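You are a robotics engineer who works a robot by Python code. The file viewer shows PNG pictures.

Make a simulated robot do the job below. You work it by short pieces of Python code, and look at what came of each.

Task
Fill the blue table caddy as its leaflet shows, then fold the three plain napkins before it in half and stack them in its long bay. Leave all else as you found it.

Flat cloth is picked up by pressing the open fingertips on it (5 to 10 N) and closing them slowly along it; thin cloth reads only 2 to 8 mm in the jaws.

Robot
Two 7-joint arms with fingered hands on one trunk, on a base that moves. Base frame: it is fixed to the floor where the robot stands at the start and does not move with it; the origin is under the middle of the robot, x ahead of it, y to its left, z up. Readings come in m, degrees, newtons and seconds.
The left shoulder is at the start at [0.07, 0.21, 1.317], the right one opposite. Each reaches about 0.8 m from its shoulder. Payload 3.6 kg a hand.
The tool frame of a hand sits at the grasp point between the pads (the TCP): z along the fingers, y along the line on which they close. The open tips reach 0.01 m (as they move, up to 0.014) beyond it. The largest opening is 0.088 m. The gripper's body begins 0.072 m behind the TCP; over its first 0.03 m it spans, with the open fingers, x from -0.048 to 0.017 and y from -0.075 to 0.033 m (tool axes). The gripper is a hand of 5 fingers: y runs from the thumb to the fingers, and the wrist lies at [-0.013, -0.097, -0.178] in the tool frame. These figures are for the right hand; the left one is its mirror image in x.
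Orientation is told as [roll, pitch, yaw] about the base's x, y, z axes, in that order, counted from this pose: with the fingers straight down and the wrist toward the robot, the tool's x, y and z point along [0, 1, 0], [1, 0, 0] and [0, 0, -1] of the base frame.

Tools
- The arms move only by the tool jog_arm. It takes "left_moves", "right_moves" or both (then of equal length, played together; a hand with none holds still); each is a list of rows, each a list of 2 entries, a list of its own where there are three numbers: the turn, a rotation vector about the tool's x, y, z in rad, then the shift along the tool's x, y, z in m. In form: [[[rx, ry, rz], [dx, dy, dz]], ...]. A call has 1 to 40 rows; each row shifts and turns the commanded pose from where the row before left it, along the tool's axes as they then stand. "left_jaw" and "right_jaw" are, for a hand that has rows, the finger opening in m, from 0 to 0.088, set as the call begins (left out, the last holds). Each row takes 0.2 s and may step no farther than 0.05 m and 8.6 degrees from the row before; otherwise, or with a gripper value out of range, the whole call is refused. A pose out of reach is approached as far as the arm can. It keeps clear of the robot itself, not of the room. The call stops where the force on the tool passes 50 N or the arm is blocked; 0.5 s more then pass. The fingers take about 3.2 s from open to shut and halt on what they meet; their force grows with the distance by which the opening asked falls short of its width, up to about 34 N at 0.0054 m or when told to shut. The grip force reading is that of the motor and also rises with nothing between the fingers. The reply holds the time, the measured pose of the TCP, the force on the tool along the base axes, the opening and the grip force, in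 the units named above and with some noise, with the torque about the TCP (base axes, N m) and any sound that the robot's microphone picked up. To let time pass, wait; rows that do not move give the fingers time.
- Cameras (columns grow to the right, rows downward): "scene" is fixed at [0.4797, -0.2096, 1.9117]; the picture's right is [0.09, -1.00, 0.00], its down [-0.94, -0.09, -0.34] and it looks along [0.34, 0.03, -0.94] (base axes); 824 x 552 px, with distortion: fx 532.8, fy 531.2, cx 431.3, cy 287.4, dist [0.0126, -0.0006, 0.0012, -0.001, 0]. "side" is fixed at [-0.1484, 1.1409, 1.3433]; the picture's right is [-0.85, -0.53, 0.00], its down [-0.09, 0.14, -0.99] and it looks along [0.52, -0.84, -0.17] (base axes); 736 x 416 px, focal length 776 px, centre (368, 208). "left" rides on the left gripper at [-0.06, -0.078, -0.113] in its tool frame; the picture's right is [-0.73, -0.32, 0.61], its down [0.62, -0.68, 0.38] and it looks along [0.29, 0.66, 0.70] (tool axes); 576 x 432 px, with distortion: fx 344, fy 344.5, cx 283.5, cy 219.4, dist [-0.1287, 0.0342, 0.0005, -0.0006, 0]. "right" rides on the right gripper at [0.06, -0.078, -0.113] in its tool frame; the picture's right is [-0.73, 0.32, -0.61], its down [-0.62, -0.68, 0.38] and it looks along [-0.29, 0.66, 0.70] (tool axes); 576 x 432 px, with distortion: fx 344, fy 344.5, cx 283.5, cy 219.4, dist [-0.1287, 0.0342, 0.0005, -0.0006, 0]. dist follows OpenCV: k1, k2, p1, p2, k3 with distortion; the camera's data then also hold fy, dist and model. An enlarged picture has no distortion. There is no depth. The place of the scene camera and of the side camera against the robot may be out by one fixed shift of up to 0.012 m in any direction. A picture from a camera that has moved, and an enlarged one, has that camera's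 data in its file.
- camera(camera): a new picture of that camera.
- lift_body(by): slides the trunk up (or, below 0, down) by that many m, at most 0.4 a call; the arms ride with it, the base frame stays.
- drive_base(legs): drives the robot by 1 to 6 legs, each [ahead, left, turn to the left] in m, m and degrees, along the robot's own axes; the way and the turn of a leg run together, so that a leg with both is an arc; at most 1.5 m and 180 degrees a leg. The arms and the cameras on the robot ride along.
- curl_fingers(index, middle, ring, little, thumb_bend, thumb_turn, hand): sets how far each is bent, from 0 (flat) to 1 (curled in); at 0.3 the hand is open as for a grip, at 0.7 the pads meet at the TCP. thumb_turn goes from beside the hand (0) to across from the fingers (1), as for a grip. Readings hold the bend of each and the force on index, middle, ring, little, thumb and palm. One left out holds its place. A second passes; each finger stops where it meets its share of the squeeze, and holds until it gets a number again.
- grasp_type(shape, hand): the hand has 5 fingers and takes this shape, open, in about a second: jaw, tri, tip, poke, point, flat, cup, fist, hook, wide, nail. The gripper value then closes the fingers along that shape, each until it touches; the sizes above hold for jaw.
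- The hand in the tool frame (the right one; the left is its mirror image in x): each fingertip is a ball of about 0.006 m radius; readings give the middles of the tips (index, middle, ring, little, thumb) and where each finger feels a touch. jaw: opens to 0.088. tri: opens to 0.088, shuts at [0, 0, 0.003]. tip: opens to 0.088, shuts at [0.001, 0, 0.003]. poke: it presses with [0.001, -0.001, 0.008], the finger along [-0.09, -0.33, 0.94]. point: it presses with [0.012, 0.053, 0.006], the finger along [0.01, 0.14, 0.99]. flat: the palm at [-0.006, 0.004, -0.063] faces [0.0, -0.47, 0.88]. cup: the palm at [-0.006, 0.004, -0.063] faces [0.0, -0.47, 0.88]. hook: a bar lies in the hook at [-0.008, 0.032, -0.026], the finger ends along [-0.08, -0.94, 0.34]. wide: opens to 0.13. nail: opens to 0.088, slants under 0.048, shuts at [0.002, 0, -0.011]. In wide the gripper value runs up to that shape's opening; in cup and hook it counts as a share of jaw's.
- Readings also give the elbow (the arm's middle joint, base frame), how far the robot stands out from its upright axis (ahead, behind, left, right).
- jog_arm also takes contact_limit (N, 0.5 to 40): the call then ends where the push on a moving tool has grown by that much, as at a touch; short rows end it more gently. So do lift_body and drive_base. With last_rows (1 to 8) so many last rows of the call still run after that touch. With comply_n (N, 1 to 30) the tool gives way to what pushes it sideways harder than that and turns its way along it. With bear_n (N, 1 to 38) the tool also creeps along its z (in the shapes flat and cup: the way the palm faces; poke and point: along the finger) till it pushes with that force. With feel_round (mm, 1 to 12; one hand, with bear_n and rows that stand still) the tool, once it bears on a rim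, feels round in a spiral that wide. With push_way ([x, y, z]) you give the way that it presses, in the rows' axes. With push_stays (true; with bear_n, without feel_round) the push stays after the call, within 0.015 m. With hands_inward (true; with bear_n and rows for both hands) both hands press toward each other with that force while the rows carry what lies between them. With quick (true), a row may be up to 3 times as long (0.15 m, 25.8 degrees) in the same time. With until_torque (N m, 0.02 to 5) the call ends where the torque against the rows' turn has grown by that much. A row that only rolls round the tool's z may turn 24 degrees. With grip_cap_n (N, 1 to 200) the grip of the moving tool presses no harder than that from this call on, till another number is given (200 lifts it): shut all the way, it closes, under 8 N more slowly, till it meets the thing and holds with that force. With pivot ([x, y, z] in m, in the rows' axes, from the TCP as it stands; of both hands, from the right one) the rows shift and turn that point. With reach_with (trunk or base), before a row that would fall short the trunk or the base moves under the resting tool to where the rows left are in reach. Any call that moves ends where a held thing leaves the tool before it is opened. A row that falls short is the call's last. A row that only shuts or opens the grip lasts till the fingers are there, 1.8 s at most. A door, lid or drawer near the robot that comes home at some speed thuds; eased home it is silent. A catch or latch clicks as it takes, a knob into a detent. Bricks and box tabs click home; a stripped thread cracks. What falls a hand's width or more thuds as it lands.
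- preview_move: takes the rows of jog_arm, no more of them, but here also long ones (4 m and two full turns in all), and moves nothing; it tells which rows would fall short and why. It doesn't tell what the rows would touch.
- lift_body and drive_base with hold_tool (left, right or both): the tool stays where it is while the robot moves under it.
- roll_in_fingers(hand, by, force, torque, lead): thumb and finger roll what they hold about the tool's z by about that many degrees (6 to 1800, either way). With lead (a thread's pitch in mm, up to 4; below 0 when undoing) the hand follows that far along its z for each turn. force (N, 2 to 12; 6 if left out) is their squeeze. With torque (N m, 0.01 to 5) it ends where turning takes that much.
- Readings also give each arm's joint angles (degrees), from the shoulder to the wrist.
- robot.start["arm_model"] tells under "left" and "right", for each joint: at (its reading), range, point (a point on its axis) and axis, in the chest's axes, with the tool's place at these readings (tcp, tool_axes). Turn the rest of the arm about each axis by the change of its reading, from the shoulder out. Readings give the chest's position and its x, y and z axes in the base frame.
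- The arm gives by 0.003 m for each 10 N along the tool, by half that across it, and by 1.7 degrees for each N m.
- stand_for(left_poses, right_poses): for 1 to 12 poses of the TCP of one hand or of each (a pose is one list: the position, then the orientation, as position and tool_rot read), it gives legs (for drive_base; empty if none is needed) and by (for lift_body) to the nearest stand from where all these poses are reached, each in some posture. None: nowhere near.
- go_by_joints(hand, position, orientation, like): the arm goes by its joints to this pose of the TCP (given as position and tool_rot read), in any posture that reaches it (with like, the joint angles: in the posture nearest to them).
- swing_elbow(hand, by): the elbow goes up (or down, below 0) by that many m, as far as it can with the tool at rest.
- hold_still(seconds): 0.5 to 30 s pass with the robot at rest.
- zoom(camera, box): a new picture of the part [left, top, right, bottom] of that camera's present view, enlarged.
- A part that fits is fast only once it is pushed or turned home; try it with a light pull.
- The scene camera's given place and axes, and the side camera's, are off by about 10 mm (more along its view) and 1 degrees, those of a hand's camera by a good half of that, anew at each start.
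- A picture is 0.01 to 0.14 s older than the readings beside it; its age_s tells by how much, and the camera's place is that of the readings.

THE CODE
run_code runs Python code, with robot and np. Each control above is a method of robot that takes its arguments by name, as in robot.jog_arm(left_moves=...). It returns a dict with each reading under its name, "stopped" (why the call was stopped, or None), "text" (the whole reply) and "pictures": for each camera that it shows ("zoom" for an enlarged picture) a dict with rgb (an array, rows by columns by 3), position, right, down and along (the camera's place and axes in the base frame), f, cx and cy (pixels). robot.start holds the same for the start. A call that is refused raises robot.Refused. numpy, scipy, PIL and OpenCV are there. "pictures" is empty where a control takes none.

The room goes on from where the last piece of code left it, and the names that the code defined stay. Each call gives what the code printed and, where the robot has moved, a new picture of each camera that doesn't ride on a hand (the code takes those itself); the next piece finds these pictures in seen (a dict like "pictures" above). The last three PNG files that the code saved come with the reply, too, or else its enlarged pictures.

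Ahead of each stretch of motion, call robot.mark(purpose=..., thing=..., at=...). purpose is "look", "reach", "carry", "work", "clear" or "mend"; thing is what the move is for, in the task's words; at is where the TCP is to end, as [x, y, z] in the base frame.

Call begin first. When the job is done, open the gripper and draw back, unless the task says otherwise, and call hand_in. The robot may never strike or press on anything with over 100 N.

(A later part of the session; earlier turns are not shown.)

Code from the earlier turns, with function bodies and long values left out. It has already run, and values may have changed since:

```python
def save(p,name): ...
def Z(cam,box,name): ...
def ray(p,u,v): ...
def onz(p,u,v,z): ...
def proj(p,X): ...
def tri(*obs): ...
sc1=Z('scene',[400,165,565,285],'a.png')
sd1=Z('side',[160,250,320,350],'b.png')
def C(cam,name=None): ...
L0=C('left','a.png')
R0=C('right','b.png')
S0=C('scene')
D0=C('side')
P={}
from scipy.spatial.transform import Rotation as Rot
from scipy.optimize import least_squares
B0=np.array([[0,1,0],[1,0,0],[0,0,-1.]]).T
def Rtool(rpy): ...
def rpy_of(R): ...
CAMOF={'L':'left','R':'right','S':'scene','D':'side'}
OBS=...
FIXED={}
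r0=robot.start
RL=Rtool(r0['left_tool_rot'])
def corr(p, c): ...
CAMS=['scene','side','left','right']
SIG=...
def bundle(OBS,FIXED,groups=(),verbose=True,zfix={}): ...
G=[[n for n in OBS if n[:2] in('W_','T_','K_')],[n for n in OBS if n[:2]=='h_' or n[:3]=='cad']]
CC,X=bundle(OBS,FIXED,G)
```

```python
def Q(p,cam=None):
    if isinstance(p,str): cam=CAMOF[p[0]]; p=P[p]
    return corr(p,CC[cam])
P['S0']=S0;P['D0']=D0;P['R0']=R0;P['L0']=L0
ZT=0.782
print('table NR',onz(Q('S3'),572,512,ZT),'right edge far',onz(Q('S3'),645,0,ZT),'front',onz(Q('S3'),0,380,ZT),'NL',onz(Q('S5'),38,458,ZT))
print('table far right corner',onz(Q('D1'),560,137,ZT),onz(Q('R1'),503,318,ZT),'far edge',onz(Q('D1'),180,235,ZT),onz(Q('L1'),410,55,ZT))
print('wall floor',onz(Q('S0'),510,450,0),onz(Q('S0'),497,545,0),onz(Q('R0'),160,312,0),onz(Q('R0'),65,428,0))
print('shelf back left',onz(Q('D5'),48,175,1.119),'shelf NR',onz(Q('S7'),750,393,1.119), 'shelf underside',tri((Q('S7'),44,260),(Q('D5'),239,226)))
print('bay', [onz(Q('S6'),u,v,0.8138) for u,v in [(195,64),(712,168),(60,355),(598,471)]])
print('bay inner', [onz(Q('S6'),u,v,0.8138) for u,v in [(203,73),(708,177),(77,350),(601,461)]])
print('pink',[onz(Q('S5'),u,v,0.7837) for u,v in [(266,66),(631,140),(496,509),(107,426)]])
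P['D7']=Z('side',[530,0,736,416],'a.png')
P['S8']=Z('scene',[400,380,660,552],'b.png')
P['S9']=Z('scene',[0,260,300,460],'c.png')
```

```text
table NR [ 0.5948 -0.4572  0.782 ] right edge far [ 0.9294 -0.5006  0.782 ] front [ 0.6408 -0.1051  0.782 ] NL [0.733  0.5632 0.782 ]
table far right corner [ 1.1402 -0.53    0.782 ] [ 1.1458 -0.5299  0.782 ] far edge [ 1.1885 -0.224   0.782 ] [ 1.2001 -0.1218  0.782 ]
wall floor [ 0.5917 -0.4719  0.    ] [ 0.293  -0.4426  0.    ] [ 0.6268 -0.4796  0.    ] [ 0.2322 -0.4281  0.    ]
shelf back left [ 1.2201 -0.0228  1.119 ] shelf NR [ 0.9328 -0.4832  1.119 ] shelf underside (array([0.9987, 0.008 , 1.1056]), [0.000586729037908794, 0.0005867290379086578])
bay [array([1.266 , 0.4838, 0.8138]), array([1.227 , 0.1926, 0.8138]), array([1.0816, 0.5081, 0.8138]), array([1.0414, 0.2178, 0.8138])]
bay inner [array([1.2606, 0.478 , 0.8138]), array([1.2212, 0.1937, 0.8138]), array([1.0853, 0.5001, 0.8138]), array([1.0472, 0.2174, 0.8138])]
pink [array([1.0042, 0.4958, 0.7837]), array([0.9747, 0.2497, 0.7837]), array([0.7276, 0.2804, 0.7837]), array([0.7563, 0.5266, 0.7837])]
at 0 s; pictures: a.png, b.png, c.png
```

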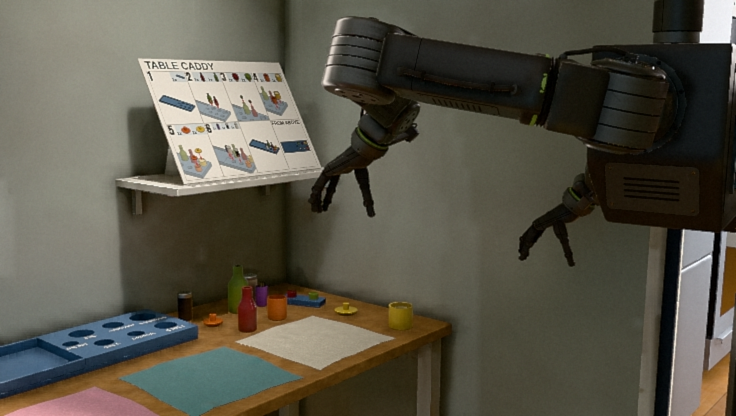

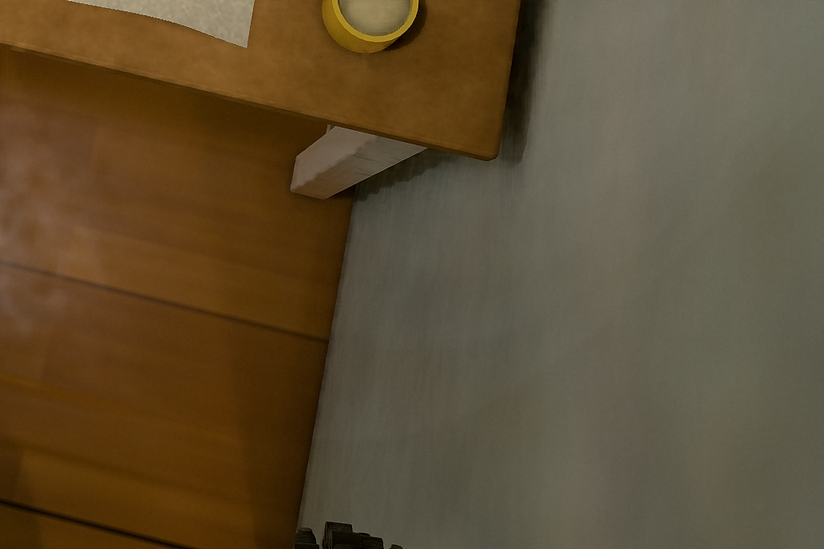

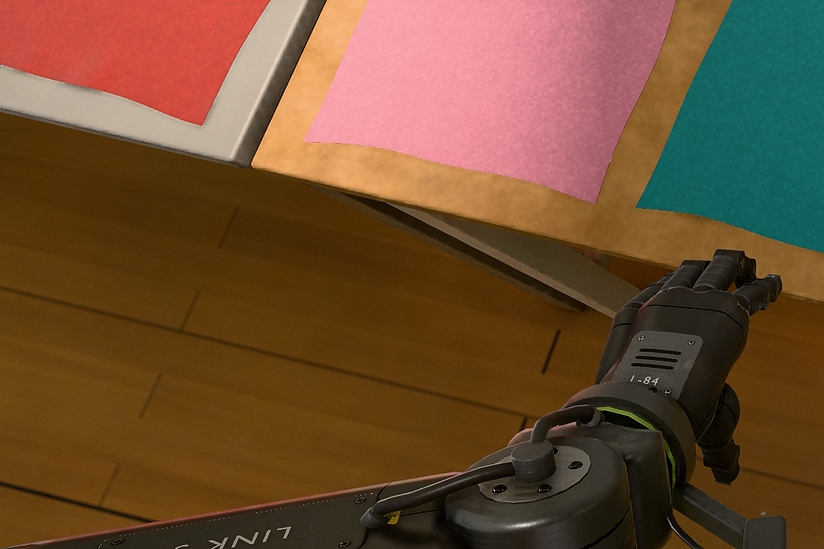

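```python
from scipy.ndimage import map_coordinates, gaussian_filter
from scipy.optimize import minimize
TH=np.radians(-7.7); U=np.array([np.cos(TH),np.sin(TH),0]); V=np.array([-np.sin(TH),np.cos(TH),0]); O=np.array([0.5948,-0.4572,0])
def uv(p): p=np.array(p,float); return np.array([(p-O)@U,(p-O)@V,p[2]])
def xy(u,v,z): return O+u*U+v*V+np.array([0,0,z])
for n in X: print(n,uv(X[n]))
def circ(c,r,n=72,a0=0,a1=360):
    a=np.radians(np.linspace(a0,a1,n,endpoint=False)); return np.array(c)+r*np.stack([np.cos(a),np.sin(a),0*a],1)
def fitcirc(q,c,r0,dr=0.003,free=True):
    im=gaussian_filter(q['rgb'].astype(float),(0.8,0.8,0))
    def score(x):
        cc=np.array([x[0],x[1],c[2]])
        a=proj(q,circ(cc,x[2]-0.0004));b=proj(q,circ(cc,x[2]+0.0004))
        d=np.stack([map_coordinates(im[...,k],[a[:,1],a[:,0]],order=1,mode='nearest')-map_coordinates(im[...,k],[b[:,1],b[:,0]],order=1,mode='nearest') for k in range(3)],1)
        return -np.mean(np.sqrt(np.linalg.norm(d,axis=1)))
    best=min(([c[0],c[1],r] for r in np.arange(r0-dr,r0+dr,0.0002)),key=score)
    if not free: return np.array(best)
    s=minimize(score,best,method='Nelder-Mead',options=dict(initial_simplex=np.array(best)+np.vstack([np.zeros(3),np.eye(3)*0.0005]),xatol=1e-5,fatol=1e-3))
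    return s.x
for n,r in [('h_oil',.027),('h_vin',.024),('h_parm',.03),('h_chili',.025),('h_pep',.018),('h_salt',.02),('h_picks',.017)]:
    f=fitcirc(Q('S1'),X[n],r); print(n,f,2*f[2])
for n,k,r,dr in [('red_top','S2',.0115,.0015),('red_top','S2',.007,.002),('green_top','S2',.0115,.0015),('green_top','S2',.007,.002),('opot_top','S2',.023,.0015),('opot_top','S2',.0195,.0015),('ypot_top','S3',.028,.0015),('ypot_top','S3',.0245,.0015),('picks_top','S2',.0145,.0015)]:
    f=fitcirc(Q(k),X[n],r,dr); print(n,f,2*f[2])
P['D8']=Z('side',[205,255,295,335],'a.png')
P['D9']=Z('side',[165,280,255,335],'b.png')
P['D10']=Z('side',[325,285,425,340],'c.png')
```

```text
W_FL [0.2785 0.4226 0.784 ]
W_FR [0.2831 0.1752 0.7837]
W_NR [0.0341 0.1729 0.784 ]
W_NL [0.0289 0.4205 0.7837]
T_FR [0.2739 0.4547 0.7836]
T_FL [0.287  0.7016 0.7837]
T_NR [0.0256 0.4698 0.7835]
T_NL [0.0374 0.7168 0.7837]
K_FR [0.2818 0.7515 0.7838]
cad_NR [0.3528 0.4602 0.8135]
cad_FR [0.5395 0.462  0.8138]
h_oil [0.4916 0.6545 0.8137]
h_vin [0.4915 0.5801 0.8137]
h_parm [0.4909 0.5055 0.8138]
h_chili [0.4066 0.5055 0.8138]
h_pep [0.4066 0.5801 0.8138]
h_salt [0.4065 0.6545 0.8138]
h_picks [0.449  0.7032 0.8139]
red_top [0.3204 0.3481 0.8819]
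green_top [0.4436 0.2671 0.8964]
opot_top [0.3349 0.2425 0.835 ]
ypot_top [0.0738 0.1021 0.8357]
yknob [0.2357 0.1078 0.8092]
oknob [0.4065 0.3761 0.8086]
rstop [0.4003 0.1275 0.8137]
gstop [0.3453 0.1059 0.8134]
pep_top [0.4833 0.3961 0.8497]
salt_top [0.4923 0.1849 0.8507]
picks_top [0.4374 0.1973 0.834 ]
shelf_NL [0.3393 0.5133 1.1192]
leaf_NL [0.358  0.4835 1.1242]
leaf_NR [0.3569 0.0661 1.1249]
h_oil [1.1699 0.1259 0.0261] 0.05213609657144681
h_vin [1.1599 0.052  0.0231] 0.04617079620026554
h_parm [ 1.1498 -0.0218  0.029 ] 0.05791477894069322
h_chili [ 1.0654 -0.0104  0.0246] 0.04919874035382763
h_pep [1.0754 0.0634 0.0182] 0.036397808289411485
h_salt [1.0854 0.1372 0.0202] 0.040328539353685584
h_picks [1.1341 0.1798 0.0162] 0.032451470648053454
red_top [ 0.959  -0.1551  0.0118] 0.02367126032389414
red_top [ 0.959  -0.1551  0.007 ] 0.014052909001140913
green_top [ 1.0708 -0.2521  0.0118] 0.02365384009521862
green_top [ 1.0707 -0.2521  0.0069] 0.013863449776487534
opot_top [ 0.9588 -0.2616  0.0233] 0.04652224360585351
opot_top [ 0.9588 -0.2615  0.0196] 0.039227094314604416
ypot_top [ 0.682  -0.3657  0.0277] 0.05542625490383242
ypot_top [ 0.682  -0.3657  0.024 ] 0.04808102461258454
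picks_top [ 1.0551 -0.32    0.0128] 0.025643547246723523
at 0 s; pictures: a.png, b.png, c.png
```

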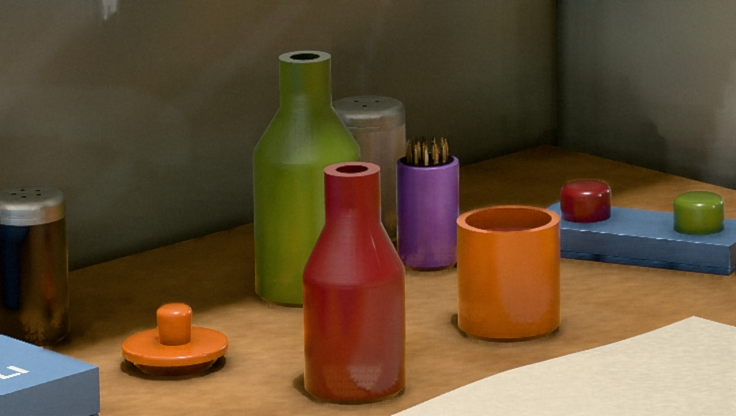

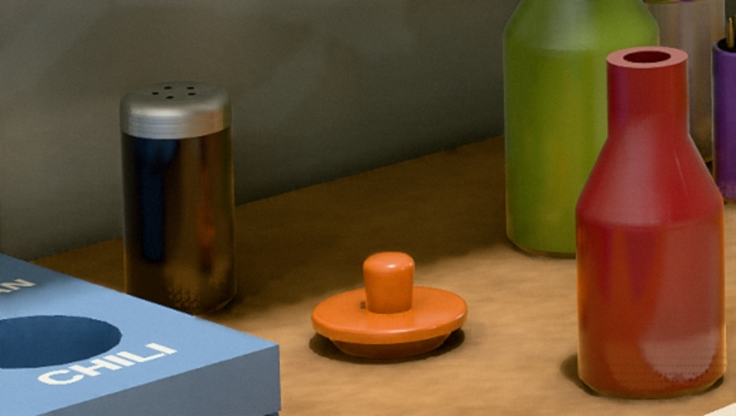

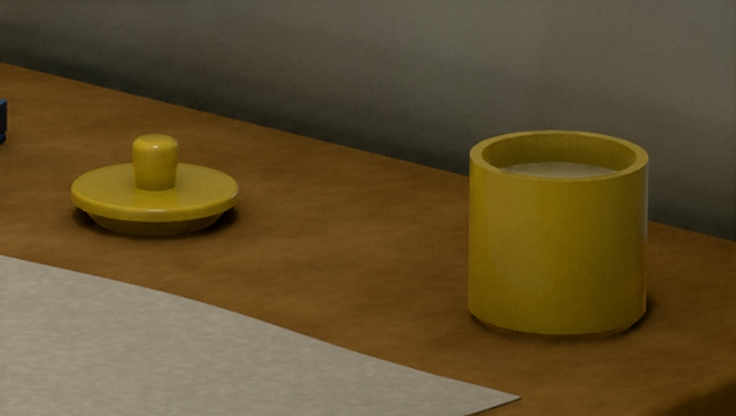

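```python
P['D11']=Z('side',[280,10,480,220],'a.png')
P['D12']=Z('side',[490,150,650,280],'b.png')
P['S10']=Z('scene',[120,335,330,520],'c.png')
AM=robot.start['arm_model']
def fk(hand,q,chest=None,pts=False):
    m=AM[hand]; T=np.eye(4); out=[]; axes=[]
    for i in range(7):
        a=np.array(m['axis'][i]);a/=np.linalg.norm(a);p=np.array(m['point'][i])
        out.append(T[:3,:3]@p+T[:3,3]); axes.append(T[:3,:3]@a)
        R=Rot.from_rotvec(a*np.radians(q[i]-m['at'][i])).as_matrix()
        Ti=np.eye(4);Ti[:3,:3]=R;Ti[:3,3]=p-R@p
        T=T@Ti
    tcp=T[:3,:3]@np.array(m['tcp'])+T[:3,3]; Rt=T[:3,:3]@np.array(m['tool_axes']).T
    if chest is not None:
        cp,cR=chest; tcp=cR@tcp+cp; Rt=cR@Rt; out=[cR@o+cp for o in out]; axes=[cR@a for a in axes]
    return (tcp,Rt,np.array(out),np.array(axes)) if pts else (tcp,Rt)
def chest_of(r): return np.array(r['chest position']),np.array(r['chest axes']).T
for h in ['left','right']:
    t,R,pt,ax=fk(h,r0[h+'_joint angles'],chest_of(r0),True); print(h,t,pt)
    for k in ['D11','S10','D12']: print(k,proj(Q(k),pt[3:]).round())
for e in [2,10,30,60]:
    t,R,pt,ax=fk('right',[0,0,0,e,0,0,0],None,True); print(e,np.linalg.norm(pt[5]-pt[1]),pt[[1,3,5,6]],t)
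print(Q('D11')['f'],Q('S10')['f'])
```

```text
left [0.5652 0.0359 1.1227] [[0.07   0.1424 1.3167]
 [0.07   0.2103 1.3166]
 [0.1522 0.248  1.3337]
 [0.3569 0.3107 1.3671]
 [0.4114 0.2319 1.3487]
 [0.4683 0.0484 1.3005]
 [0.5014 0.0485 1.2567]]
D11 [[344. 101.]
 [337. 131.]
 [398. 193.]
 [362. 246.]]
S10 [[-675.  667.]
 [-315.  501.]
 [ 330.  380.]
 [ 394.  297.]]
D12 [[-279. -285.]
 [-290. -236.]
 [-192. -136.]
 [-250.  -51.]]
right [ 0.3279 -0.3257  0.9963] [[ 0.07   -0.1424  1.3167]
 [ 0.07   -0.2103  1.3167]
 [ 0.0273 -0.2675  1.2584]
 [-0.0463 -0.4095  1.1122]
 [ 0.0506 -0.3989  1.1188]
 [ 0.2308 -0.3382  1.174 ]
 [ 0.2639 -0.3383  1.1302]]
D11 [[1141.  407.]
 [1024.  391.]
 [ 815.  324.]
 [ 777.  367.]]
S10 [[1440. 2002.]
 [1418. 1660.]
 [1299. 1131.]
 [1284.  992.]]
D12 [[1009.  210.]
 [ 820.  184.]
 [ 481.   76.]
 [ 421.  144.]]
2 0.5989851730230412 [[ 0.0675 -0.2092  0.0005]
 [ 0.0972 -0.2094 -0.3063]
 [ 0.0789 -0.2096 -0.5984]
 [ 0.0809 -0.2097 -0.6533]] [ 0.0566 -0.1972 -0.7997]
10 0.6008566565203863 [[ 0.0675 -0.2092  0.0005]
 [ 0.0972 -0.2094 -0.3063]
 [ 0.1197 -0.2096 -0.5981]
 [ 0.1293 -0.2097 -0.6522]] [ 0.1257 -0.1972 -0.8006]
30 0.5927521133645253 [[ 0.0675 -0.2092  0.0005]
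 [ 0.0972 -0.2094 -0.3063]
 [ 0.2181 -0.2096 -0.5728]
 [ 0.2457 -0.2097 -0.6203]] [ 0.293  -0.1972 -0.761 ]
60 0.5470773062669364 [[ 0.0675 -0.2092  0.0005]
 [ 0.0972 -0.2094 -0.3063]
 [ 0.3352 -0.2095 -0.4766]
 [ 0.3828 -0.2096 -0.504 ]] [ 0.4941 -0.1971 -0.6021]
1537.7 1582.8
at 0 s; pictures: a.png, b.png, c.png
```

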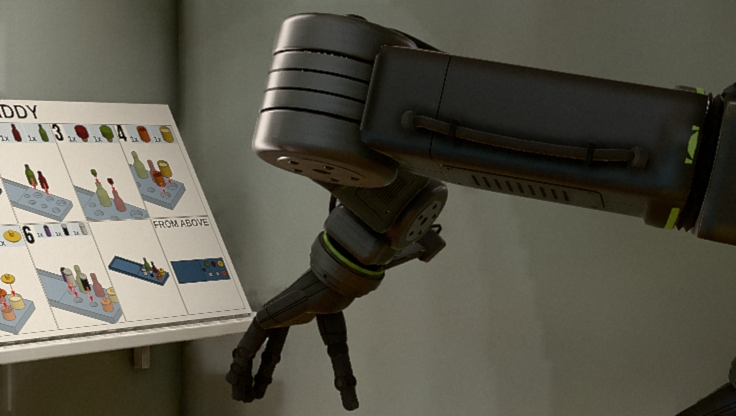

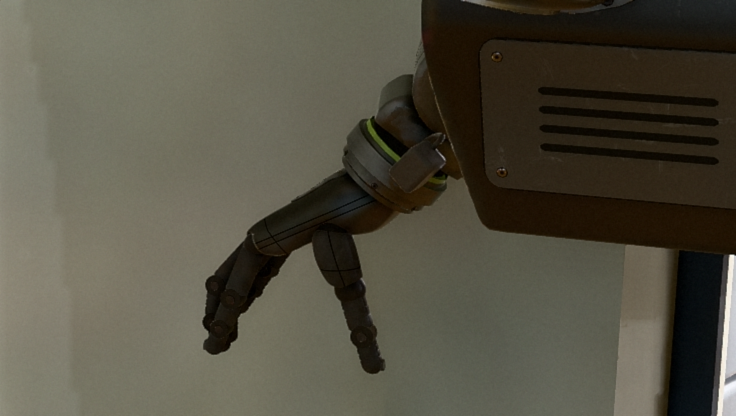

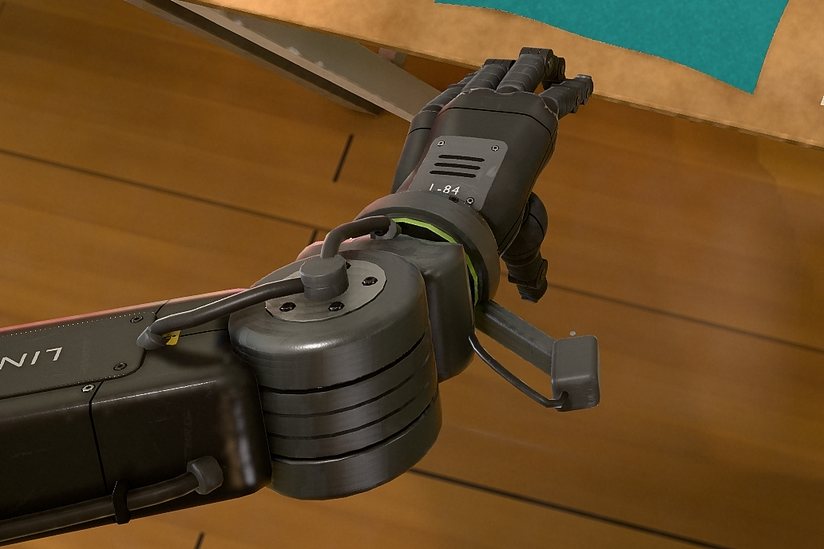

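```python
robot.mark(purpose='reach',thing='green oil bottle',at=[1.07,-0.252,0.885])
r=robot.grasp_type(shape='tri',hand='right')
print(r['text'])
P['D13']=Z('side',[490,170,620,280],'a.png')
C('right','b.png');
```

```text
clock: 0.9
left_position: [0.5675, 0.0347, 1.1219]
left_tool_rot: [0.1, 0.1, 0.0]
left_contact_force: [-0.1, 0.0, 0.1]
left_moment: [0.0, -0.01, 0.0]
left_gripper_width: 0.0877
left_gripper_force: 0.1
left_shape: jaw
left_bend: [0.3, 0.3, 0.3, 0.3, 0.3, 0.97]
left_finger forces: [0.1, 0.1, 0.1, 0.1, 0.1, 0.1]
left_fingertips: [[-0.0036, 0.0493, 0.0023], [0.0092, 0.0501, 0.0026], [0.0225, 0.0503, 0.0005], [0.0357, 0.048, -0.0158], [-0.0006, -0.0503, 0.0013]]
left_joint angles: [101.7, 24.1, -107.4, 99.6, 60.6, -68.6, 84.8]
left_elbow: [0.357, 0.31, 1.367]
right_position: [0.3296, -0.3262, 0.9954]
right_tool_rot: [0.1, 0.1, 0.0]
right_contact_force: [0.1, 0.0, -0.1]
right_moment: [0.0, 0.01, 0.0]
right_gripper_width: 0.0865
right_gripper_force: 0.0
right_shape: tri
right_bend: [0.31, 0.3, 0.92, 0.93, 0.3, 0.97]
right_finger forces: [0.0, 0.1, 0.0, 0.1, 0.1, 0.0]
right_fingertips: [[0.0074, 0.0494, 0.0021], [-0.0069, 0.0492, 0.0039], [-0.021, -0.0063, -0.0414], [-0.0307, -0.0075, -0.0467], [-0.0004, -0.0504, 0.0011]]
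right_joint angles: [-36.2, 38.4, 22.3, 142.1, 34.0, -71.1, 19.0]
right_elbow: [-0.046, -0.41, 1.112]
trunk travel left (down, up): [-0.852, 0.088]
robot x, y, heading: [0.0015, 0.0014, -0.1]
stands out: [0.63, 0.27, 0.38, 0.48]
chest position: [0.0025, -0.0011, 1.3165]
chest axes: [[1.0, 0.0, -0.0019], [0.0, 1.0, 0.0008], [0.0019, -0.0008, 1.0]]
at 1 s; pictures: scene, side, a.png, b.png
```

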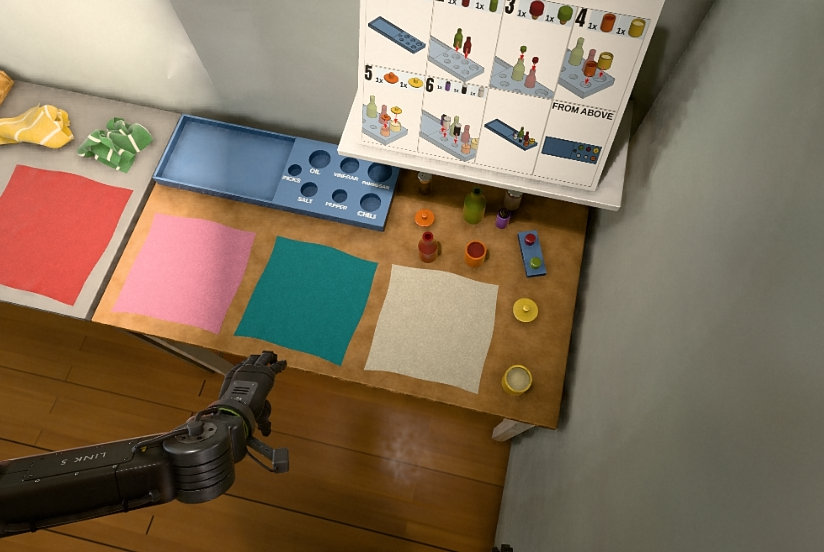

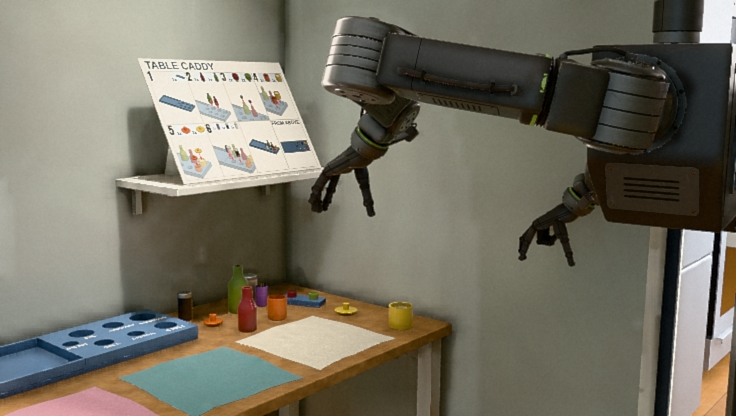

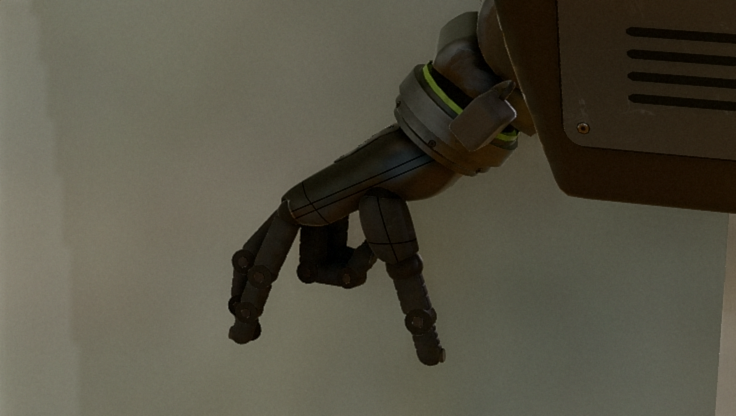

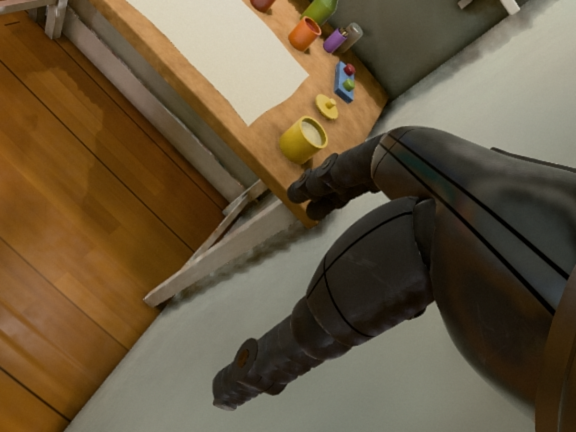

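```python
def Rz(a): return Rot.from_euler('z',a,degrees=True).as_matrix()
def RT(yaw,tilt=0,pitch=0):
    # yaw relative to the table; tilt about the closing axis (fingers lean to tool +x); pitch about tool x (fingers lean forward)
    return Rz(yaw-7.7)@B0@Rot.from_rotvec([0,np.radians(tilt),0]).as_matrix()@Rot.from_rotvec([-np.radians(pitch),0,0]).as_matrix()
def chest_at(u,v,hd,z): return xy(u,v,z),Rz(hd-7.7)
def ik(hand,p,R,q0,chest,it=60,sw=None):
    q=np.array(q0,float); rg=np.array(AM[hand]['range'])
    for _ in range(it):
        t,Rt,pt,ax=fk(hand,q,chest,True)
        e=np.concatenate([p-t,0.3*Rot.from_matrix(R@Rt.T).as_rotvec()])
        J=np.vstack([np.cross(ax,t-pt).T,0.3*ax.T])
        if sw is not None:
            def swv(pt):
                n=pt[5]-pt[1];n/=np.linalg.norm(n);el=pt[3]-pt[1];el-=n*(el@n)
                dn=np.array([0,0,-1.]);dn-=n*(dn@n);dn/=np.linalg.norm(dn);side=np.cross(n,dn)*(-1 if hand=='right' else 1)
                return np.arctan2(el@side,el@dn)
            s0=swv(pt);Js=[(swv(fk(hand,q+np.eye(7)[i]*0.1,chest,True)[2])-s0)/np.radians(0.1) for i in range(7)]
            e=np.append(e,0.1*(np.radians(sw)-s0));J=np.vstack([J,0.1*np.array(Js)])
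        if np.linalg.norm(e)<1e-4: break
        dq=J.T@np.linalg.solve(J@J.T+1e-4*np.eye(len(e)),e)
        dq*=min(1,0.3/np.abs(dq).max())
        q=np.clip(q+np.degrees(dq),rg[:,0],rg[:,1])
    return q,np.linalg.norm(e)
def boxd(p,lo,hi): return np.linalg.norm(np.maximum(0,np.maximum(np.array(lo)-p,p-np.array(hi))))
def armpts(hand,q,chest):
    t,Rt,pt,ax=fk(hand,q,chest,True); s=1 if hand=='right' else -1
    out=[]
    for a in np.linspace(0,1,7): out.append(('upper',pt[1]+(pt[3]-pt[1])*a,0.06))
    out.append(('elbow',pt[3],0.07))
    for a in np.linspace(0,1,13): out.append(('fore',pt[4]+(pt[5]-pt[4])*a,0.046))
    out.append(('wrist',pt[5],0.054)); out.append(('flange',t+Rt@[-0.013*s,-0.055,-0.122],0.042)); out.append(('cam',t+Rt@[0.06*s,-0.085,-0.12],0.025))
    return out
def clear(hand,q,chest):
    res={}
    for n,p,rad in armpts(hand,q,chest):
        w=uv(p)
        for k,d in [('shelf',min(boxd(w,[0.339,0,1.105],[0.6,0.513,1.12]),boxd(w,[0.357,0.06,1.12],[0.6,0.485,1.45]))),('wall',min(w[1]+0.015,0.558-w[0])),('table',boxd(w,[0,0,0.7],[0.6,2,0.785]))]:
            if k not in res or d-rad<res[k][0]: res[k]=(round(d-rad,3),n)
    return res
POSES={'green':(0.444,0.267,0.888,-35,30),'oil':(0.4916,0.6545,0.925,-40,30),'vin':(0.4915,0.58,0.91,-55,30),
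'gst':(0.345,0.106,0.83,-15,0),'rst':(0.40,0.1275,0.83,-15,0),'gst_p':(0.4916,0.6545,0.93,-25,0),'rst_p':(0.4915,0.58,0.915,-50,0),
'ypot':(0.074,0.102,0.82,-20,0),'parm':(0.491,0.5055,0.875,-45,0),'salt':(0.492,0.185,0.86,-10,0),'pep':(0.483,0.396,0.86,0,0),'picks_p':(0.449,0.7032,0.865,60,0)}
for st in [(-0.15,0.68,0,1.12),(-0.15,0.70,0,1.07)]:
    ch=chest_at(*st);print(st)
    for n,(u,v,z,yw,tl) in POSES.items():
        s=''
        for sw in [20,50,80]:
            q,e=ik('right',xy(u,v,z),RT(yw,tl),[40,30,0,70,0,-50,0],ch,sw=sw)
            c=clear('right',q,ch); s+=' | sw%d e%.3f j4 %.0f j6 %.0f sh %.3f %s tb %.2f'%(sw,e,q[3],q[5],c['shelf'][0],c['shelf'][1],c['table'][0])
        print(n,s)
```

```text
(-0.15, 0.68, 0, 1.12)
green  | sw20 e0.000 j4 91 j6 -78 sh 0.022 wrist tb 0.04 | sw50 e0.000 j4 91 j6 -64 sh 0.022 wrist tb 0.10 | sw80 e0.000 j4 91 j6 -46 sh 0.022 wrist tb 0.16
oil  | sw20 e0.061 j4 89 j6 -81 sh 0.074 fore tb 0.07 | sw50 e0.049 j4 89 j6 -81 sh 0.047 fore tb 0.12 | sw80 e0.000 j4 88 j6 -79 sh 0.009 fore tb 0.20
vin  | sw20 e0.094 j4 93 j6 -81 sh 0.046 wrist tb 0.05 | sw50 e0.097 j4 93 j6 -81 sh 0.037 fore tb 0.11 | sw80 e0.040 j4 91 j6 -81 sh 0.011 fore tb 0.18
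gst  | sw20 e0.000 j4 80 j6 -80 sh 0.079 wrist tb 0.05 | sw50 e0.000 j4 80 j6 -67 sh 0.079 wrist tb 0.10 | sw80 e0.000 j4 80 j6 -50 sh 0.079 wrist tb 0.12
rst  | sw20 e0.000 j4 71 j6 -76 sh 0.050 wrist tb 0.07 | sw50 e0.000 j4 71 j6 -65 sh 0.050 wrist tb 0.11 | sw80 e0.000 j4 71 j6 -50 sh 0.050 wrist tb 0.12
gst_p  | sw20 e0.142 j4 72 j6 -81 sh 0.080 fore tb 0.12 | sw50 e0.129 j4 72 j6 -81 sh 0.034 fore tb 0.17 | sw80 e0.059 j4 69 j6 -81 sh -0.006 fore tb 0.23
rst_p  | sw20 e0.214 j4 74 j6 -81 sh 0.060 fore tb 0.12 | sw50 e0.218 j4 75 j6 -81 sh 0.016 fore tb 0.16 | sw80 e0.134 j4 69 j6 -81 sh -0.023 fore tb 0.22
ypot  | sw20 e0.098 j4 115 j6 -81 sh 0.308 flange tb 0.09 | sw50 e0.000 j4 114 j6 -75 sh 0.318 flange tb 0.12 | sw80 e0.000 j4 114 j6 -51 sh 0.318 flange tb 0.12
parm  | sw20 e0.151 j4 79 j6 -81 sh 0.017 wrist tb 0.08 | sw50 e0.147 j4 79 j6 -81 sh 0.015 wrist tb 0.13 | sw80 e0.076 j4 76 j6 -81 sh 0.003 fore tb 0.17
salt  | sw20 e0.000 j4 54 j6 -71 sh 0.013 wrist tb 0.12 | sw50 e0.000 j4 54 j6 -62 sh 0.013 wrist tb 0.15 | sw80 e0.000 j4 54 j6 -50 sh 0.013 wrist tb 0.15
pep  | sw20 e0.017 j4 84 j6 -81 sh 0.013 wrist tb 0.06 | sw50 e0.000 j4 84 j6 -74 sh 0.013 wrist tb 0.11 | sw80 e0.000 j4 84 j6 -59 sh 0.013 wrist tb 0.15
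picks_p  | sw20 e0.014 j4 71 j6 -81 sh 0.064 wrist tb 0.09 | sw50 e0.000 j4 71 j6 -69 sh 0.048 fore tb 0.13 | sw80 e0.000 j4 71 j6 -52 sh 0.015 fore tb 0.16
(-0.15, 0.7, 0, 1.07)
green  | sw20 e0.015 j4 90 j6 -81 sh 0.022 wrist tb 0.02 | sw50 e0.000 j4 90 j6 -68 sh 0.022 wrist tb 0.07 | sw80 e0.000 j4 90 j6 -50 sh 0.022 wrist tb 0.16
oil  | sw20 e0.108 j4 93 j6 -81 sh 0.076 wrist tb 0.03 | sw50 e0.083 j4 92 j6 -81 sh 0.052 fore tb 0.09 | sw80 e0.009 j4 91 j6 -81 sh 0.016 fore tb 0.18
vin  | sw20 e0.140 j4 97 j6 -81 sh 0.046 wrist tb 0.02 | sw50 e0.132 j4 97 j6 -81 sh 0.040 fore tb 0.08 | sw80 e0.058 j4 94 j6 -81 sh 0.017 fore tb 0.17
gst  | sw20 e0.025 j4 78 j6 -81 sh 0.079 wrist tb 0.03 | sw50 e0.000 j4 78 j6 -71 sh 0.079 wrist tb 0.08 | sw80 e0.000 j4 78 j6 -54 sh 0.079 wrist tb 0.12
rst  | sw20 e0.000 j4 69 j6 -81 sh 0.050 wrist tb 0.05 | sw50 e0.000 j4 69 j6 -69 sh 0.050 wrist tb 0.09 | sw80 e0.000 j4 69 j6 -54 sh 0.050 wrist tb 0.12
gst_p  | sw20 e0.190 j4 77 j6 -81 sh 0.089 fore tb 0.09 | sw50 e0.168 j4 76 j6 -81 sh 0.042 fore tb 0.14 | sw80 e0.084 j4 72 j6 -81 sh 0.000 fore tb 0.21
rst_p  | sw20 e0.264 j4 80 j6 -81 sh 0.072 fore tb 0.08 | sw50 e0.265 j4 81 j6 -81 sh 0.023 fore tb 0.14 | sw80 e0.161 j4 73 j6 -81 sh -0.016 fore tb 0.21
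ypot  | sw20 e0.141 j4 115 j6 -81 sh 0.304 flange tb 0.07 | sw50 e0.000 j4 113 j6 -80 sh 0.318 flange tb 0.12 | sw80 e0.034 j4 113 j6 -56 sh 0.306 flange tb 0.12
parm  | sw20 e0.198 j4 84 j6 -81 sh 0.016 wrist tb 0.05 | sw50 e0.187 j4 84 j6 -81 sh 0.013 wrist tb 0.10 | sw80 e0.099 j4 79 j6 -81 sh 0.007 fore tb 0.18
salt  | sw20 e0.000 j4 51 j6 -75 sh 0.013 wrist tb 0.10 | sw50 e0.000 j4 51 j6 -66 sh 0.013 wrist tb 0.13 | sw80 e0.000 j4 51 j6 -54 sh 0.013 wrist tb 0.15
pep  | sw20 e0.058 j4 85 j6 -81 sh 0.011 wrist tb 0.03 | sw50 e0.000 j4 85 j6 -78 sh 0.013 wrist tb 0.08 | sw80 e0.000 j4 85 j6 -62 sh 0.013 wrist tb 0.15
picks_p  | sw20 e0.060 j4 76 j6 -81 sh 0.061 wrist tb 0.05 | sw50 e0.000 j4 75 j6 -75 sh 0.057 fore tb 0.10 | sw80 e0.000 j4 75 j6 -57 sh 0.024 fore tb 0.16
at 1 s; pictures: none, as the robot has not moved
```

```python
def quick(hand,st,pose,yws,tls,sws):
    u,v,hd,z=st; s=1 if hand=='right' else -1
    S=np.array([u,v,z])+Rz(hd)@[0.0675,-0.21*s,0]
    out=[]
    for yw in yws:
      for tl in tls:
        R=Rz(7.7)@RT(yw,tl); W=np.array(pose)+R@[-0.013*s,-0.097,-0.178]; ha=R@[0,0.604,0.797]
        d=np.linalg.norm(W-S)
        if d>0.588: continue
        n=(W-S)/d; a=(0.308**2-0.2926**2+d*d)/(2*d); h=np.sqrt(max(0.308**2-a*a,0))
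        dn=np.array([0,0,-1.]);dn-=n*(dn@n);dn/=np.linalg.norm(dn);side=np.cross(n,dn)*(-s)
        for sw in sws:
            E=S+a*n+h*(dn*np.cos(np.radians(sw))+side*np.sin(np.radians(sw)))
            f=(W-E)/np.linalg.norm(W-E); bend=np.degrees(np.arccos(f@ha))
            pts=E+(W-E)*np.linspace(0,1,16)[:,None]; rad=np.r_[np.full(15,0.046),0.054]
            dd=np.minimum(np.linalg.norm(np.maximum(0,np.maximum([0.339,0,1.105]-pts,pts-[0.6,0.513,1.12])),axis=1),np.linalg.norm(np.maximum(0,np.maximum([0.357,0.06,1.12]-pts,pts-[0.6,0.485,1.45])),axis=1))-rad
            out.append((round(dd.min(),3),round(bend),yw,tl,sw,round(d,3),E.round(2)))
    return out
PP={'green':((0.444,0.267,0.890),[-30,30]),'oil':((0.4916,0.6545,0.925),[-30,30]),'vin':((0.4915,0.58,0.91),[-30,0,30]),
'gst':((0.345,0.106,0.806),[0]),'rst':((0.40,0.1275,0.806),[0]),'gst_p':((0.4916,0.6545,0.93),[0]),'rst_p':((0.4915,0.58,0.915),[0]),
'ypot':((0.074,0.102,0.82),[0]),'parm':((0.491,0.5055,0.872),[0]),'salt':((0.492,0.185,0.838),[0]),'pep':((0.483,0.396,0.84),[0]),'picks_p':((0.449,0.7032,0.865),[0])}
for hand,st in [('right',(-0.17,0.72,0,1.25)),('right',(-0.2,0.78,-10,1.2)),('left',(-0.13,0.45,-20,1.12)),('left',(-0.13,0.45,-25,1.18))]:
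    print(hand,st)
    for n,(p,tls) in PP.items():
        s=''
        for sw in [20,50,80]:
            o=[x for x in quick(hand,st,p,range(-90,61,15),tls,[sw]) if x[1]<=76]
            s+=' | '+(str(max(o,key=lambda x:x[0])[:6]).replace('np.float64','') if o else 'none')
        print('  ',n,s)
```

```text
right (-0.17, 0.72, 0, 1.25)
   green  | ((0.022), 49, -45, 30, 20, (0.521)) | ((0.022), 41, -45, 30, 50, (0.521)) | ((0.022), 30, -45, 30, 80, (0.521))
   oil  | ((0.116), 72, 0, -30, 20, (0.569)) | ((0.09), 74, 0, -30, 50, (0.569)) | ((0.075), 72, 0, -30, 80, (0.569))
   vin  | ((0.079), 76, -15, -30, 20, (0.576)) | ((0.045), 73, 0, -30, 50, (0.549)) | ((0.045), 76, -15, -30, 80, (0.576))
   gst  | ((0.094), 42, -30, 0, 20, (0.577)) | ((0.094), 37, -30, 0, 50, (0.577)) | ((0.094), 29, -30, 0, 80, (0.577))
   rst  | none | none | none
   gst_p  | ((0.068), 72, -15, 0, 20, (0.54)) | ((0.042), 71, -15, 0, 50, (0.54)) | ((0.044), 72, -30, 0, 80, (0.554))
   rst_p  | ((0.034), 75, -30, 0, 20, (0.538)) | ((0.011), 75, -30, 0, 50, (0.538)) | ((0.009), 76, -45, 0, 80, (0.555))
   ypot  | ((0.324), 72, -15, 0, 20, (0.476)) | ((0.324), 57, -15, 0, 50, (0.476)) | ((0.324), 39, -15, 0, 80, (0.476))
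   parm  | ((0.019), 72, -45, 0, 20, (0.556)) | ((0.005), 66, -30, 0, 50, (0.542)) | ((-0.009), 52, -15, 0, 80, (0.535))
   salt  | none | none | none
   pep  | ((0.033), 62, -45, 0, 20, (0.561)) | ((0.033), 48, -15, 0, 50, (0.55)) | ((0.021), 41, -15, 0, 80, (0.55))
   picks_p  | ((0.142), 75, -30, 0, 20, (0.555)) | ((0.11), 75, -30, 0, 50, (0.555)) | ((0.085), 71, -30, 0, 80, (0.555))
right (-0.2, 0.78, -10, 1.2)
   green  | ((0.022), 43, -45, 30, 20, (0.583)) | ((0.022), 38, -45, 30, 50, (0.583)) | ((0.022), 31, -45, 30, 80, (0.583))
   oil  | ((0.14), 73, -75, 30, 20, (0.577)) | ((0.124), 75, -75, 30, 50, (0.577)) | ((0.113), 72, -75, 30, 80, (0.577))
   vin  | ((0.086), 71, -75, 30, 20, (0.565)) | ((0.075), 61, 0, -30, 50, (0.587)) | ((0.068), 58, 0, -30, 80, (0.587))
   gst  | none | none | none
   rst  | none | none | none
   gst_p  | ((0.088), 63, -15, 0, 20, (0.582)) | ((0.076), 62, -15, 0, 50, (0.582)) | ((0.07), 57, -15, 0, 80, (0.582))
   rst_p  | ((0.047), 65, -30, 0, 20, (0.584)) | ((0.038), 64, -30, 0, 50, (0.584)) | ((0.032), 60, -30, 0, 80, (0.584))
   ypot  | ((0.324), 72, -15, 0, 20, (0.512)) | ((0.324), 59, -15, 0, 50, (0.512)) | ((0.324), 43, -15, 0, 80, (0.512))
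   parm  | ((0.001), 52, -15, 0, 20, (0.585)) | ((0.001), 50, -15, 0, 50, (0.585)) | ((-0.003), 45, -15, 0, 80, (0.585))
   salt  | none | none | none
   pep  | none | none | none
   picks_p  | ((0.163), 68, -30, 0, 20, (0.58)) | ((0.146), 68, -30, 0, 50, (0.58)) | ((0.133), 65, -30, 0, 80, (0.58))
left (-0.13, 0.45, -20, 1.12)
   green  | ((0.013), 76, -45, -30, 20, (0.499)) | ((0.013), 68, -60, -30, 50, (0.533)) | ((0.015), 73, 15, -30, 80, (0.436))
   oil  | none | ((0.211), 72, -15, -30, 50, (0.448)) | ((0.229), 74, -45, -30, 80, (0.519))
   vin  | none | ((0.154), 73, -30, -30, 50, (0.466)) | ((0.158), 66, -45, -30, 80, (0.502))
   gst  | ((0.093), 76, -15, 0, 20, (0.558)) | ((0.093), 75, -15, 0, 50, (0.558)) | ((0.097), 76, 0, 0, 80, (0.577))
   rst  | ((0.072), 74, 0, 0, 20, (0.584)) | ((0.072), 74, 0, 0, 50, (0.584)) | ((0.072), 71, 0, 0, 80, (0.584))
   gst_p  | none | none | ((0.185), 73, -75, 0, 80, (0.491))
   rst_p  | none | none | ((0.11), 76, -90, 0, 80, (0.503))
   ypot  | none | ((0.187), 74, -75, 0, 50, (0.446)) | ((0.102), 73, -60, 0, 80, (0.45))
   parm  | none | ((0.046), 74, -60, 0, 50, (0.455)) | ((0.051), 68, -90, 0, 80, (0.504))
   salt  | ((0.035), 59, -60, 0, 20, (0.578)) | ((0.035), 54, -60, 0, 50, (0.578)) | ((0.025), 66, 0, 0, 80, (0.587))
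   pep  | none | ((0.033), 76, -90, 0, 50, (0.518)) | ((0.033), 60, -90, 0, 80, (0.518))
   picks_p  | none | ((0.204), 75, -30, 0, 50, (0.399)) | ((0.24), 71, -75, 0, 80, (0.472))
left (-0.13, 0.45, -25, 1.18)
   green  | ((0.015), 76, 15, -30, 20, (0.433)) | ((0.015), 76, 15, -30, 50, (0.433)) | ((0.007), 70, 15, -30, 80, (0.433))
   oil  | none | ((0.225), 76, -30, -30, 50, (0.485)) | ((0.229), 71, -45, -30, 80, (0.519))
   vin  | ((0.093), 75, 15, -30, 20, (0.375)) | ((0.154), 69, -30, -30, 50, (0.466)) | ((0.158), 62, -45, -30, 80, (0.501))
   gst  | ((0.097), 75, 0, 0, 20, (0.577)) | ((0.097), 76, 0, 0, 50, (0.577)) | ((0.088), 72, 0, 0, 80, (0.577))
   rst  | ((0.072), 69, 0, 0, 20, (0.584)) | ((0.072), 70, 0, 0, 50, (0.584)) | ((0.064), 67, 0, 0, 80, (0.584))
   gst_p  | none | ((0.165), 76, -45, 0, 50, (0.436)) | ((0.185), 69, -75, 0, 80, (0.485))
   rst_p  | none | ((0.104), 76, -60, 0, 50, (0.447)) | ((0.11), 72, -90, 0, 80, (0.497))
   ypot  | ((0.243), 72, -75, 0, 20, (0.453)) | ((0.166), 76, -60, 0, 50, (0.457)) | ((0.084), 69, -60, 0, 80, (0.457))
   parm  | none | ((0.051), 73, -75, 0, 50, (0.477)) | ((0.051), 64, -90, 0, 80, (0.501))
   salt  | ((0.035), 55, -60, 0, 20, (0.574)) | ((0.035), 55, -30, 0, 50, (0.563)) | ((0.008), 63, 0, 0, 80, (0.582))
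   pep  | ((0.033), 75, -60, 0, 20, (0.473)) | ((0.033), 71, -90, 0, 50, (0.517)) | ((0.033), 55, -90, 0, 80, (0.517))
   picks_p  | none | ((0.221), 72, -45, 0, 50, (0.429)) | ((0.24), 67, -75, 0, 80, (0.477))
at 1 s; pictures: none, as the robot has not moved
```

```python
PP={'green':((0.444,0.267,0.890),[-35,-40]),'oil':((0.4916,0.6545,0.925),[-35]),'vin':((0.4915,0.58,0.91),[-30]),
'gst':((0.345,0.106,0.806),[-15]),'rst':((0.40,0.1275,0.806),[-20]),'gst_p':((0.4916,0.6545,0.93),[-15]),'rst_p':((0.4915,0.58,0.915),[-20]),
'ypot':((0.074,0.102,0.82),[-30]),'parm':((0.491,0.5055,0.862),[-30]),'ylid_p':((0.491,0.5055,0.872),[-22]),'salt':((0.492,0.185,0.838),[-20]),'pep':((0.483,0.396,0.84),[-20]),'picks_p':((0.449,0.7032,0.865),[-20])}
for hand,st in [('right',(-0.215,0.71,20,1.20)),('right',(-0.20,0.72,20,1.17))]:
    print(hand,st)
    for n,(p,tls) in PP.items():
        s=''
        for sw in [20,50,80]:
            o=[x for x in quick(hand,st,p,range(-60,61,10),tls,[sw]) if x[1]<=76]
            s+=' | '+(str(max(o,key=lambda x:x[0])[:6]).replace('np.float64','') if o else 'none')
        print('  ',n,s)
```

```text
right (-0.215, 0.71, 20, 1.2)
   green  | ((0.026), 60, 50, -40, 20, (0.499)) | ((0.026), 46, 50, -40, 50, (0.499)) | ((0.026), 29, 50, -40, 80, (0.499))
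   oil  | ((0.116), 76, 20, -35, 20, (0.496)) | ((0.067), 72, 30, -35, 50, (0.482)) | ((0.038), 73, 20, -35, 80, (0.496))
   vin  | ((0.056), 72, 20, -30, 20, (0.479)) | ((0.033), 72, 20, -30, 50, (0.479)) | ((0.01), 72, 10, -30, 80, (0.491))
   gst  | ((0.103), 59, 20, -15, 20, (0.581)) | ((0.103), 52, 20, -15, 50, (0.581)) | ((0.103), 44, 20, -15, 80, (0.581))
   rst  | ((0.082), 50, 20, -20, 20, (0.587)) | ((0.082), 44, 20, -20, 50, (0.587)) | ((0.082), 37, 20, -20, 80, (0.587))
   gst_p  | ((0.065), 76, 20, -15, 20, (0.492)) | ((0.031), 72, 20, -15, 50, (0.492)) | ((0.022), 74, 0, -15, 80, (0.507))
   rst_p  | ((0.027), 74, 20, -20, 20, (0.48)) | ((0.015), 75, 10, -20, 50, (0.487)) | ((-0.004), 73, 0, -20, 80, (0.496))
   ypot  | ((0.348), 76, 20, -30, 20, (0.452)) | ((0.355), 72, 40, -30, 50, (0.489)) | ((0.355), 54, 40, -30, 80, (0.489))
   parm  | ((0.065), 76, -10, -30, 20, (0.524)) | ((0.045), 73, 0, -30, 50, (0.508)) | ((0.028), 40, 40, -30, 80, (0.482))
   ylid_p  | ((0.035), 76, -10, -22, 20, (0.511)) | ((0.025), 71, 0, -22, 50, (0.5)) | ((0.008), 52, 20, -22, 80, (0.487))
   salt  | none | none | none
   pep  | ((0.039), 73, -30, -20, 20, (0.539)) | ((0.039), 74, -30, -20, 50, (0.539)) | ((0.036), 40, 20, -20, 80, (0.509))
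   picks_p  | ((0.145), 73, 20, -20, 20, (0.486)) | ((0.106), 72, 20, -20, 50, (0.486)) | ((0.064), 72, 10, -20, 80, (0.496))
right (-0.2, 0.72, 20, 1.17)
   green  | ((0.026), 66, 50, -40, 20, (0.484)) | ((0.026), 50, 50, -40, 50, (0.484)) | ((0.026), 32, 50, -40, 80, (0.484))
   oil  | ((0.091), 74, 40, -35, 20, (0.448)) | ((0.058), 71, 40, -35, 50, (0.448)) | ((0.026), 71, 30, -35, 80, (0.458))
   vin  | ((0.038), 75, 30, -30, 20, (0.448)) | ((0.026), 71, 30, -30, 50, (0.448)) | ((0.005), 70, 20, -30, 80, (0.456))
   gst  | ((0.103), 64, 20, -15, 20, (0.57)) | ((0.103), 56, 20, -15, 50, (0.57)) | ((0.103), 46, 20, -15, 80, (0.57))
   rst  | ((0.082), 56, 20, -20, 20, (0.574)) | ((0.082), 48, 20, -20, 50, (0.574)) | ((0.082), 39, 20, -20, 80, (0.574))
   gst_p  | none | ((0.02), 73, 30, -15, 50, (0.469)) | ((0.007), 73, 10, -15, 80, (0.476))
   rst_p  | none | ((0.008), 75, 20, -20, 50, (0.459)) | ((-0.012), 71, 10, -20, 80, (0.464))
   ypot  | ((0.34), 75, 10, -30, 20, (0.429)) | ((0.355), 76, 40, -30, 50, (0.485)) | ((0.355), 58, 40, -30, 80, (0.485))
   parm  | ((0.044), 72, 10, -30, 20, (0.471)) | ((0.044), 72, 10, -30, 50, (0.471)) | ((0.029), 59, 20, -30, 80, (0.462))
   ylid_p  | ((0.016), 74, 10, -22, 20, (0.469)) | ((0.016), 71, 10, -22, 50, (0.469)) | ((0.011), 63, 10, -22, 80, (0.469))
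   salt  | ((0.041), 51, -30, -20, 20, (0.588)) | ((0.041), 45, -10, -20, 50, (0.578)) | ((0.035), 36, 10, -20, 80, (0.583))
   pep  | ((0.039), 75, -20, -20, 20, (0.504)) | ((0.039), 75, -20, -20, 50, (0.504)) | ((0.039), 50, 10, -20, 80, (0.486))
   picks_p  | ((0.137), 76, 30, -20, 20, (0.453)) | ((0.101), 73, 30, -20, 50, (0.453)) | ((0.055), 71, 20, -20, 80, (0.46))
at 1 s; pictures: none, as the robot has not moved
```

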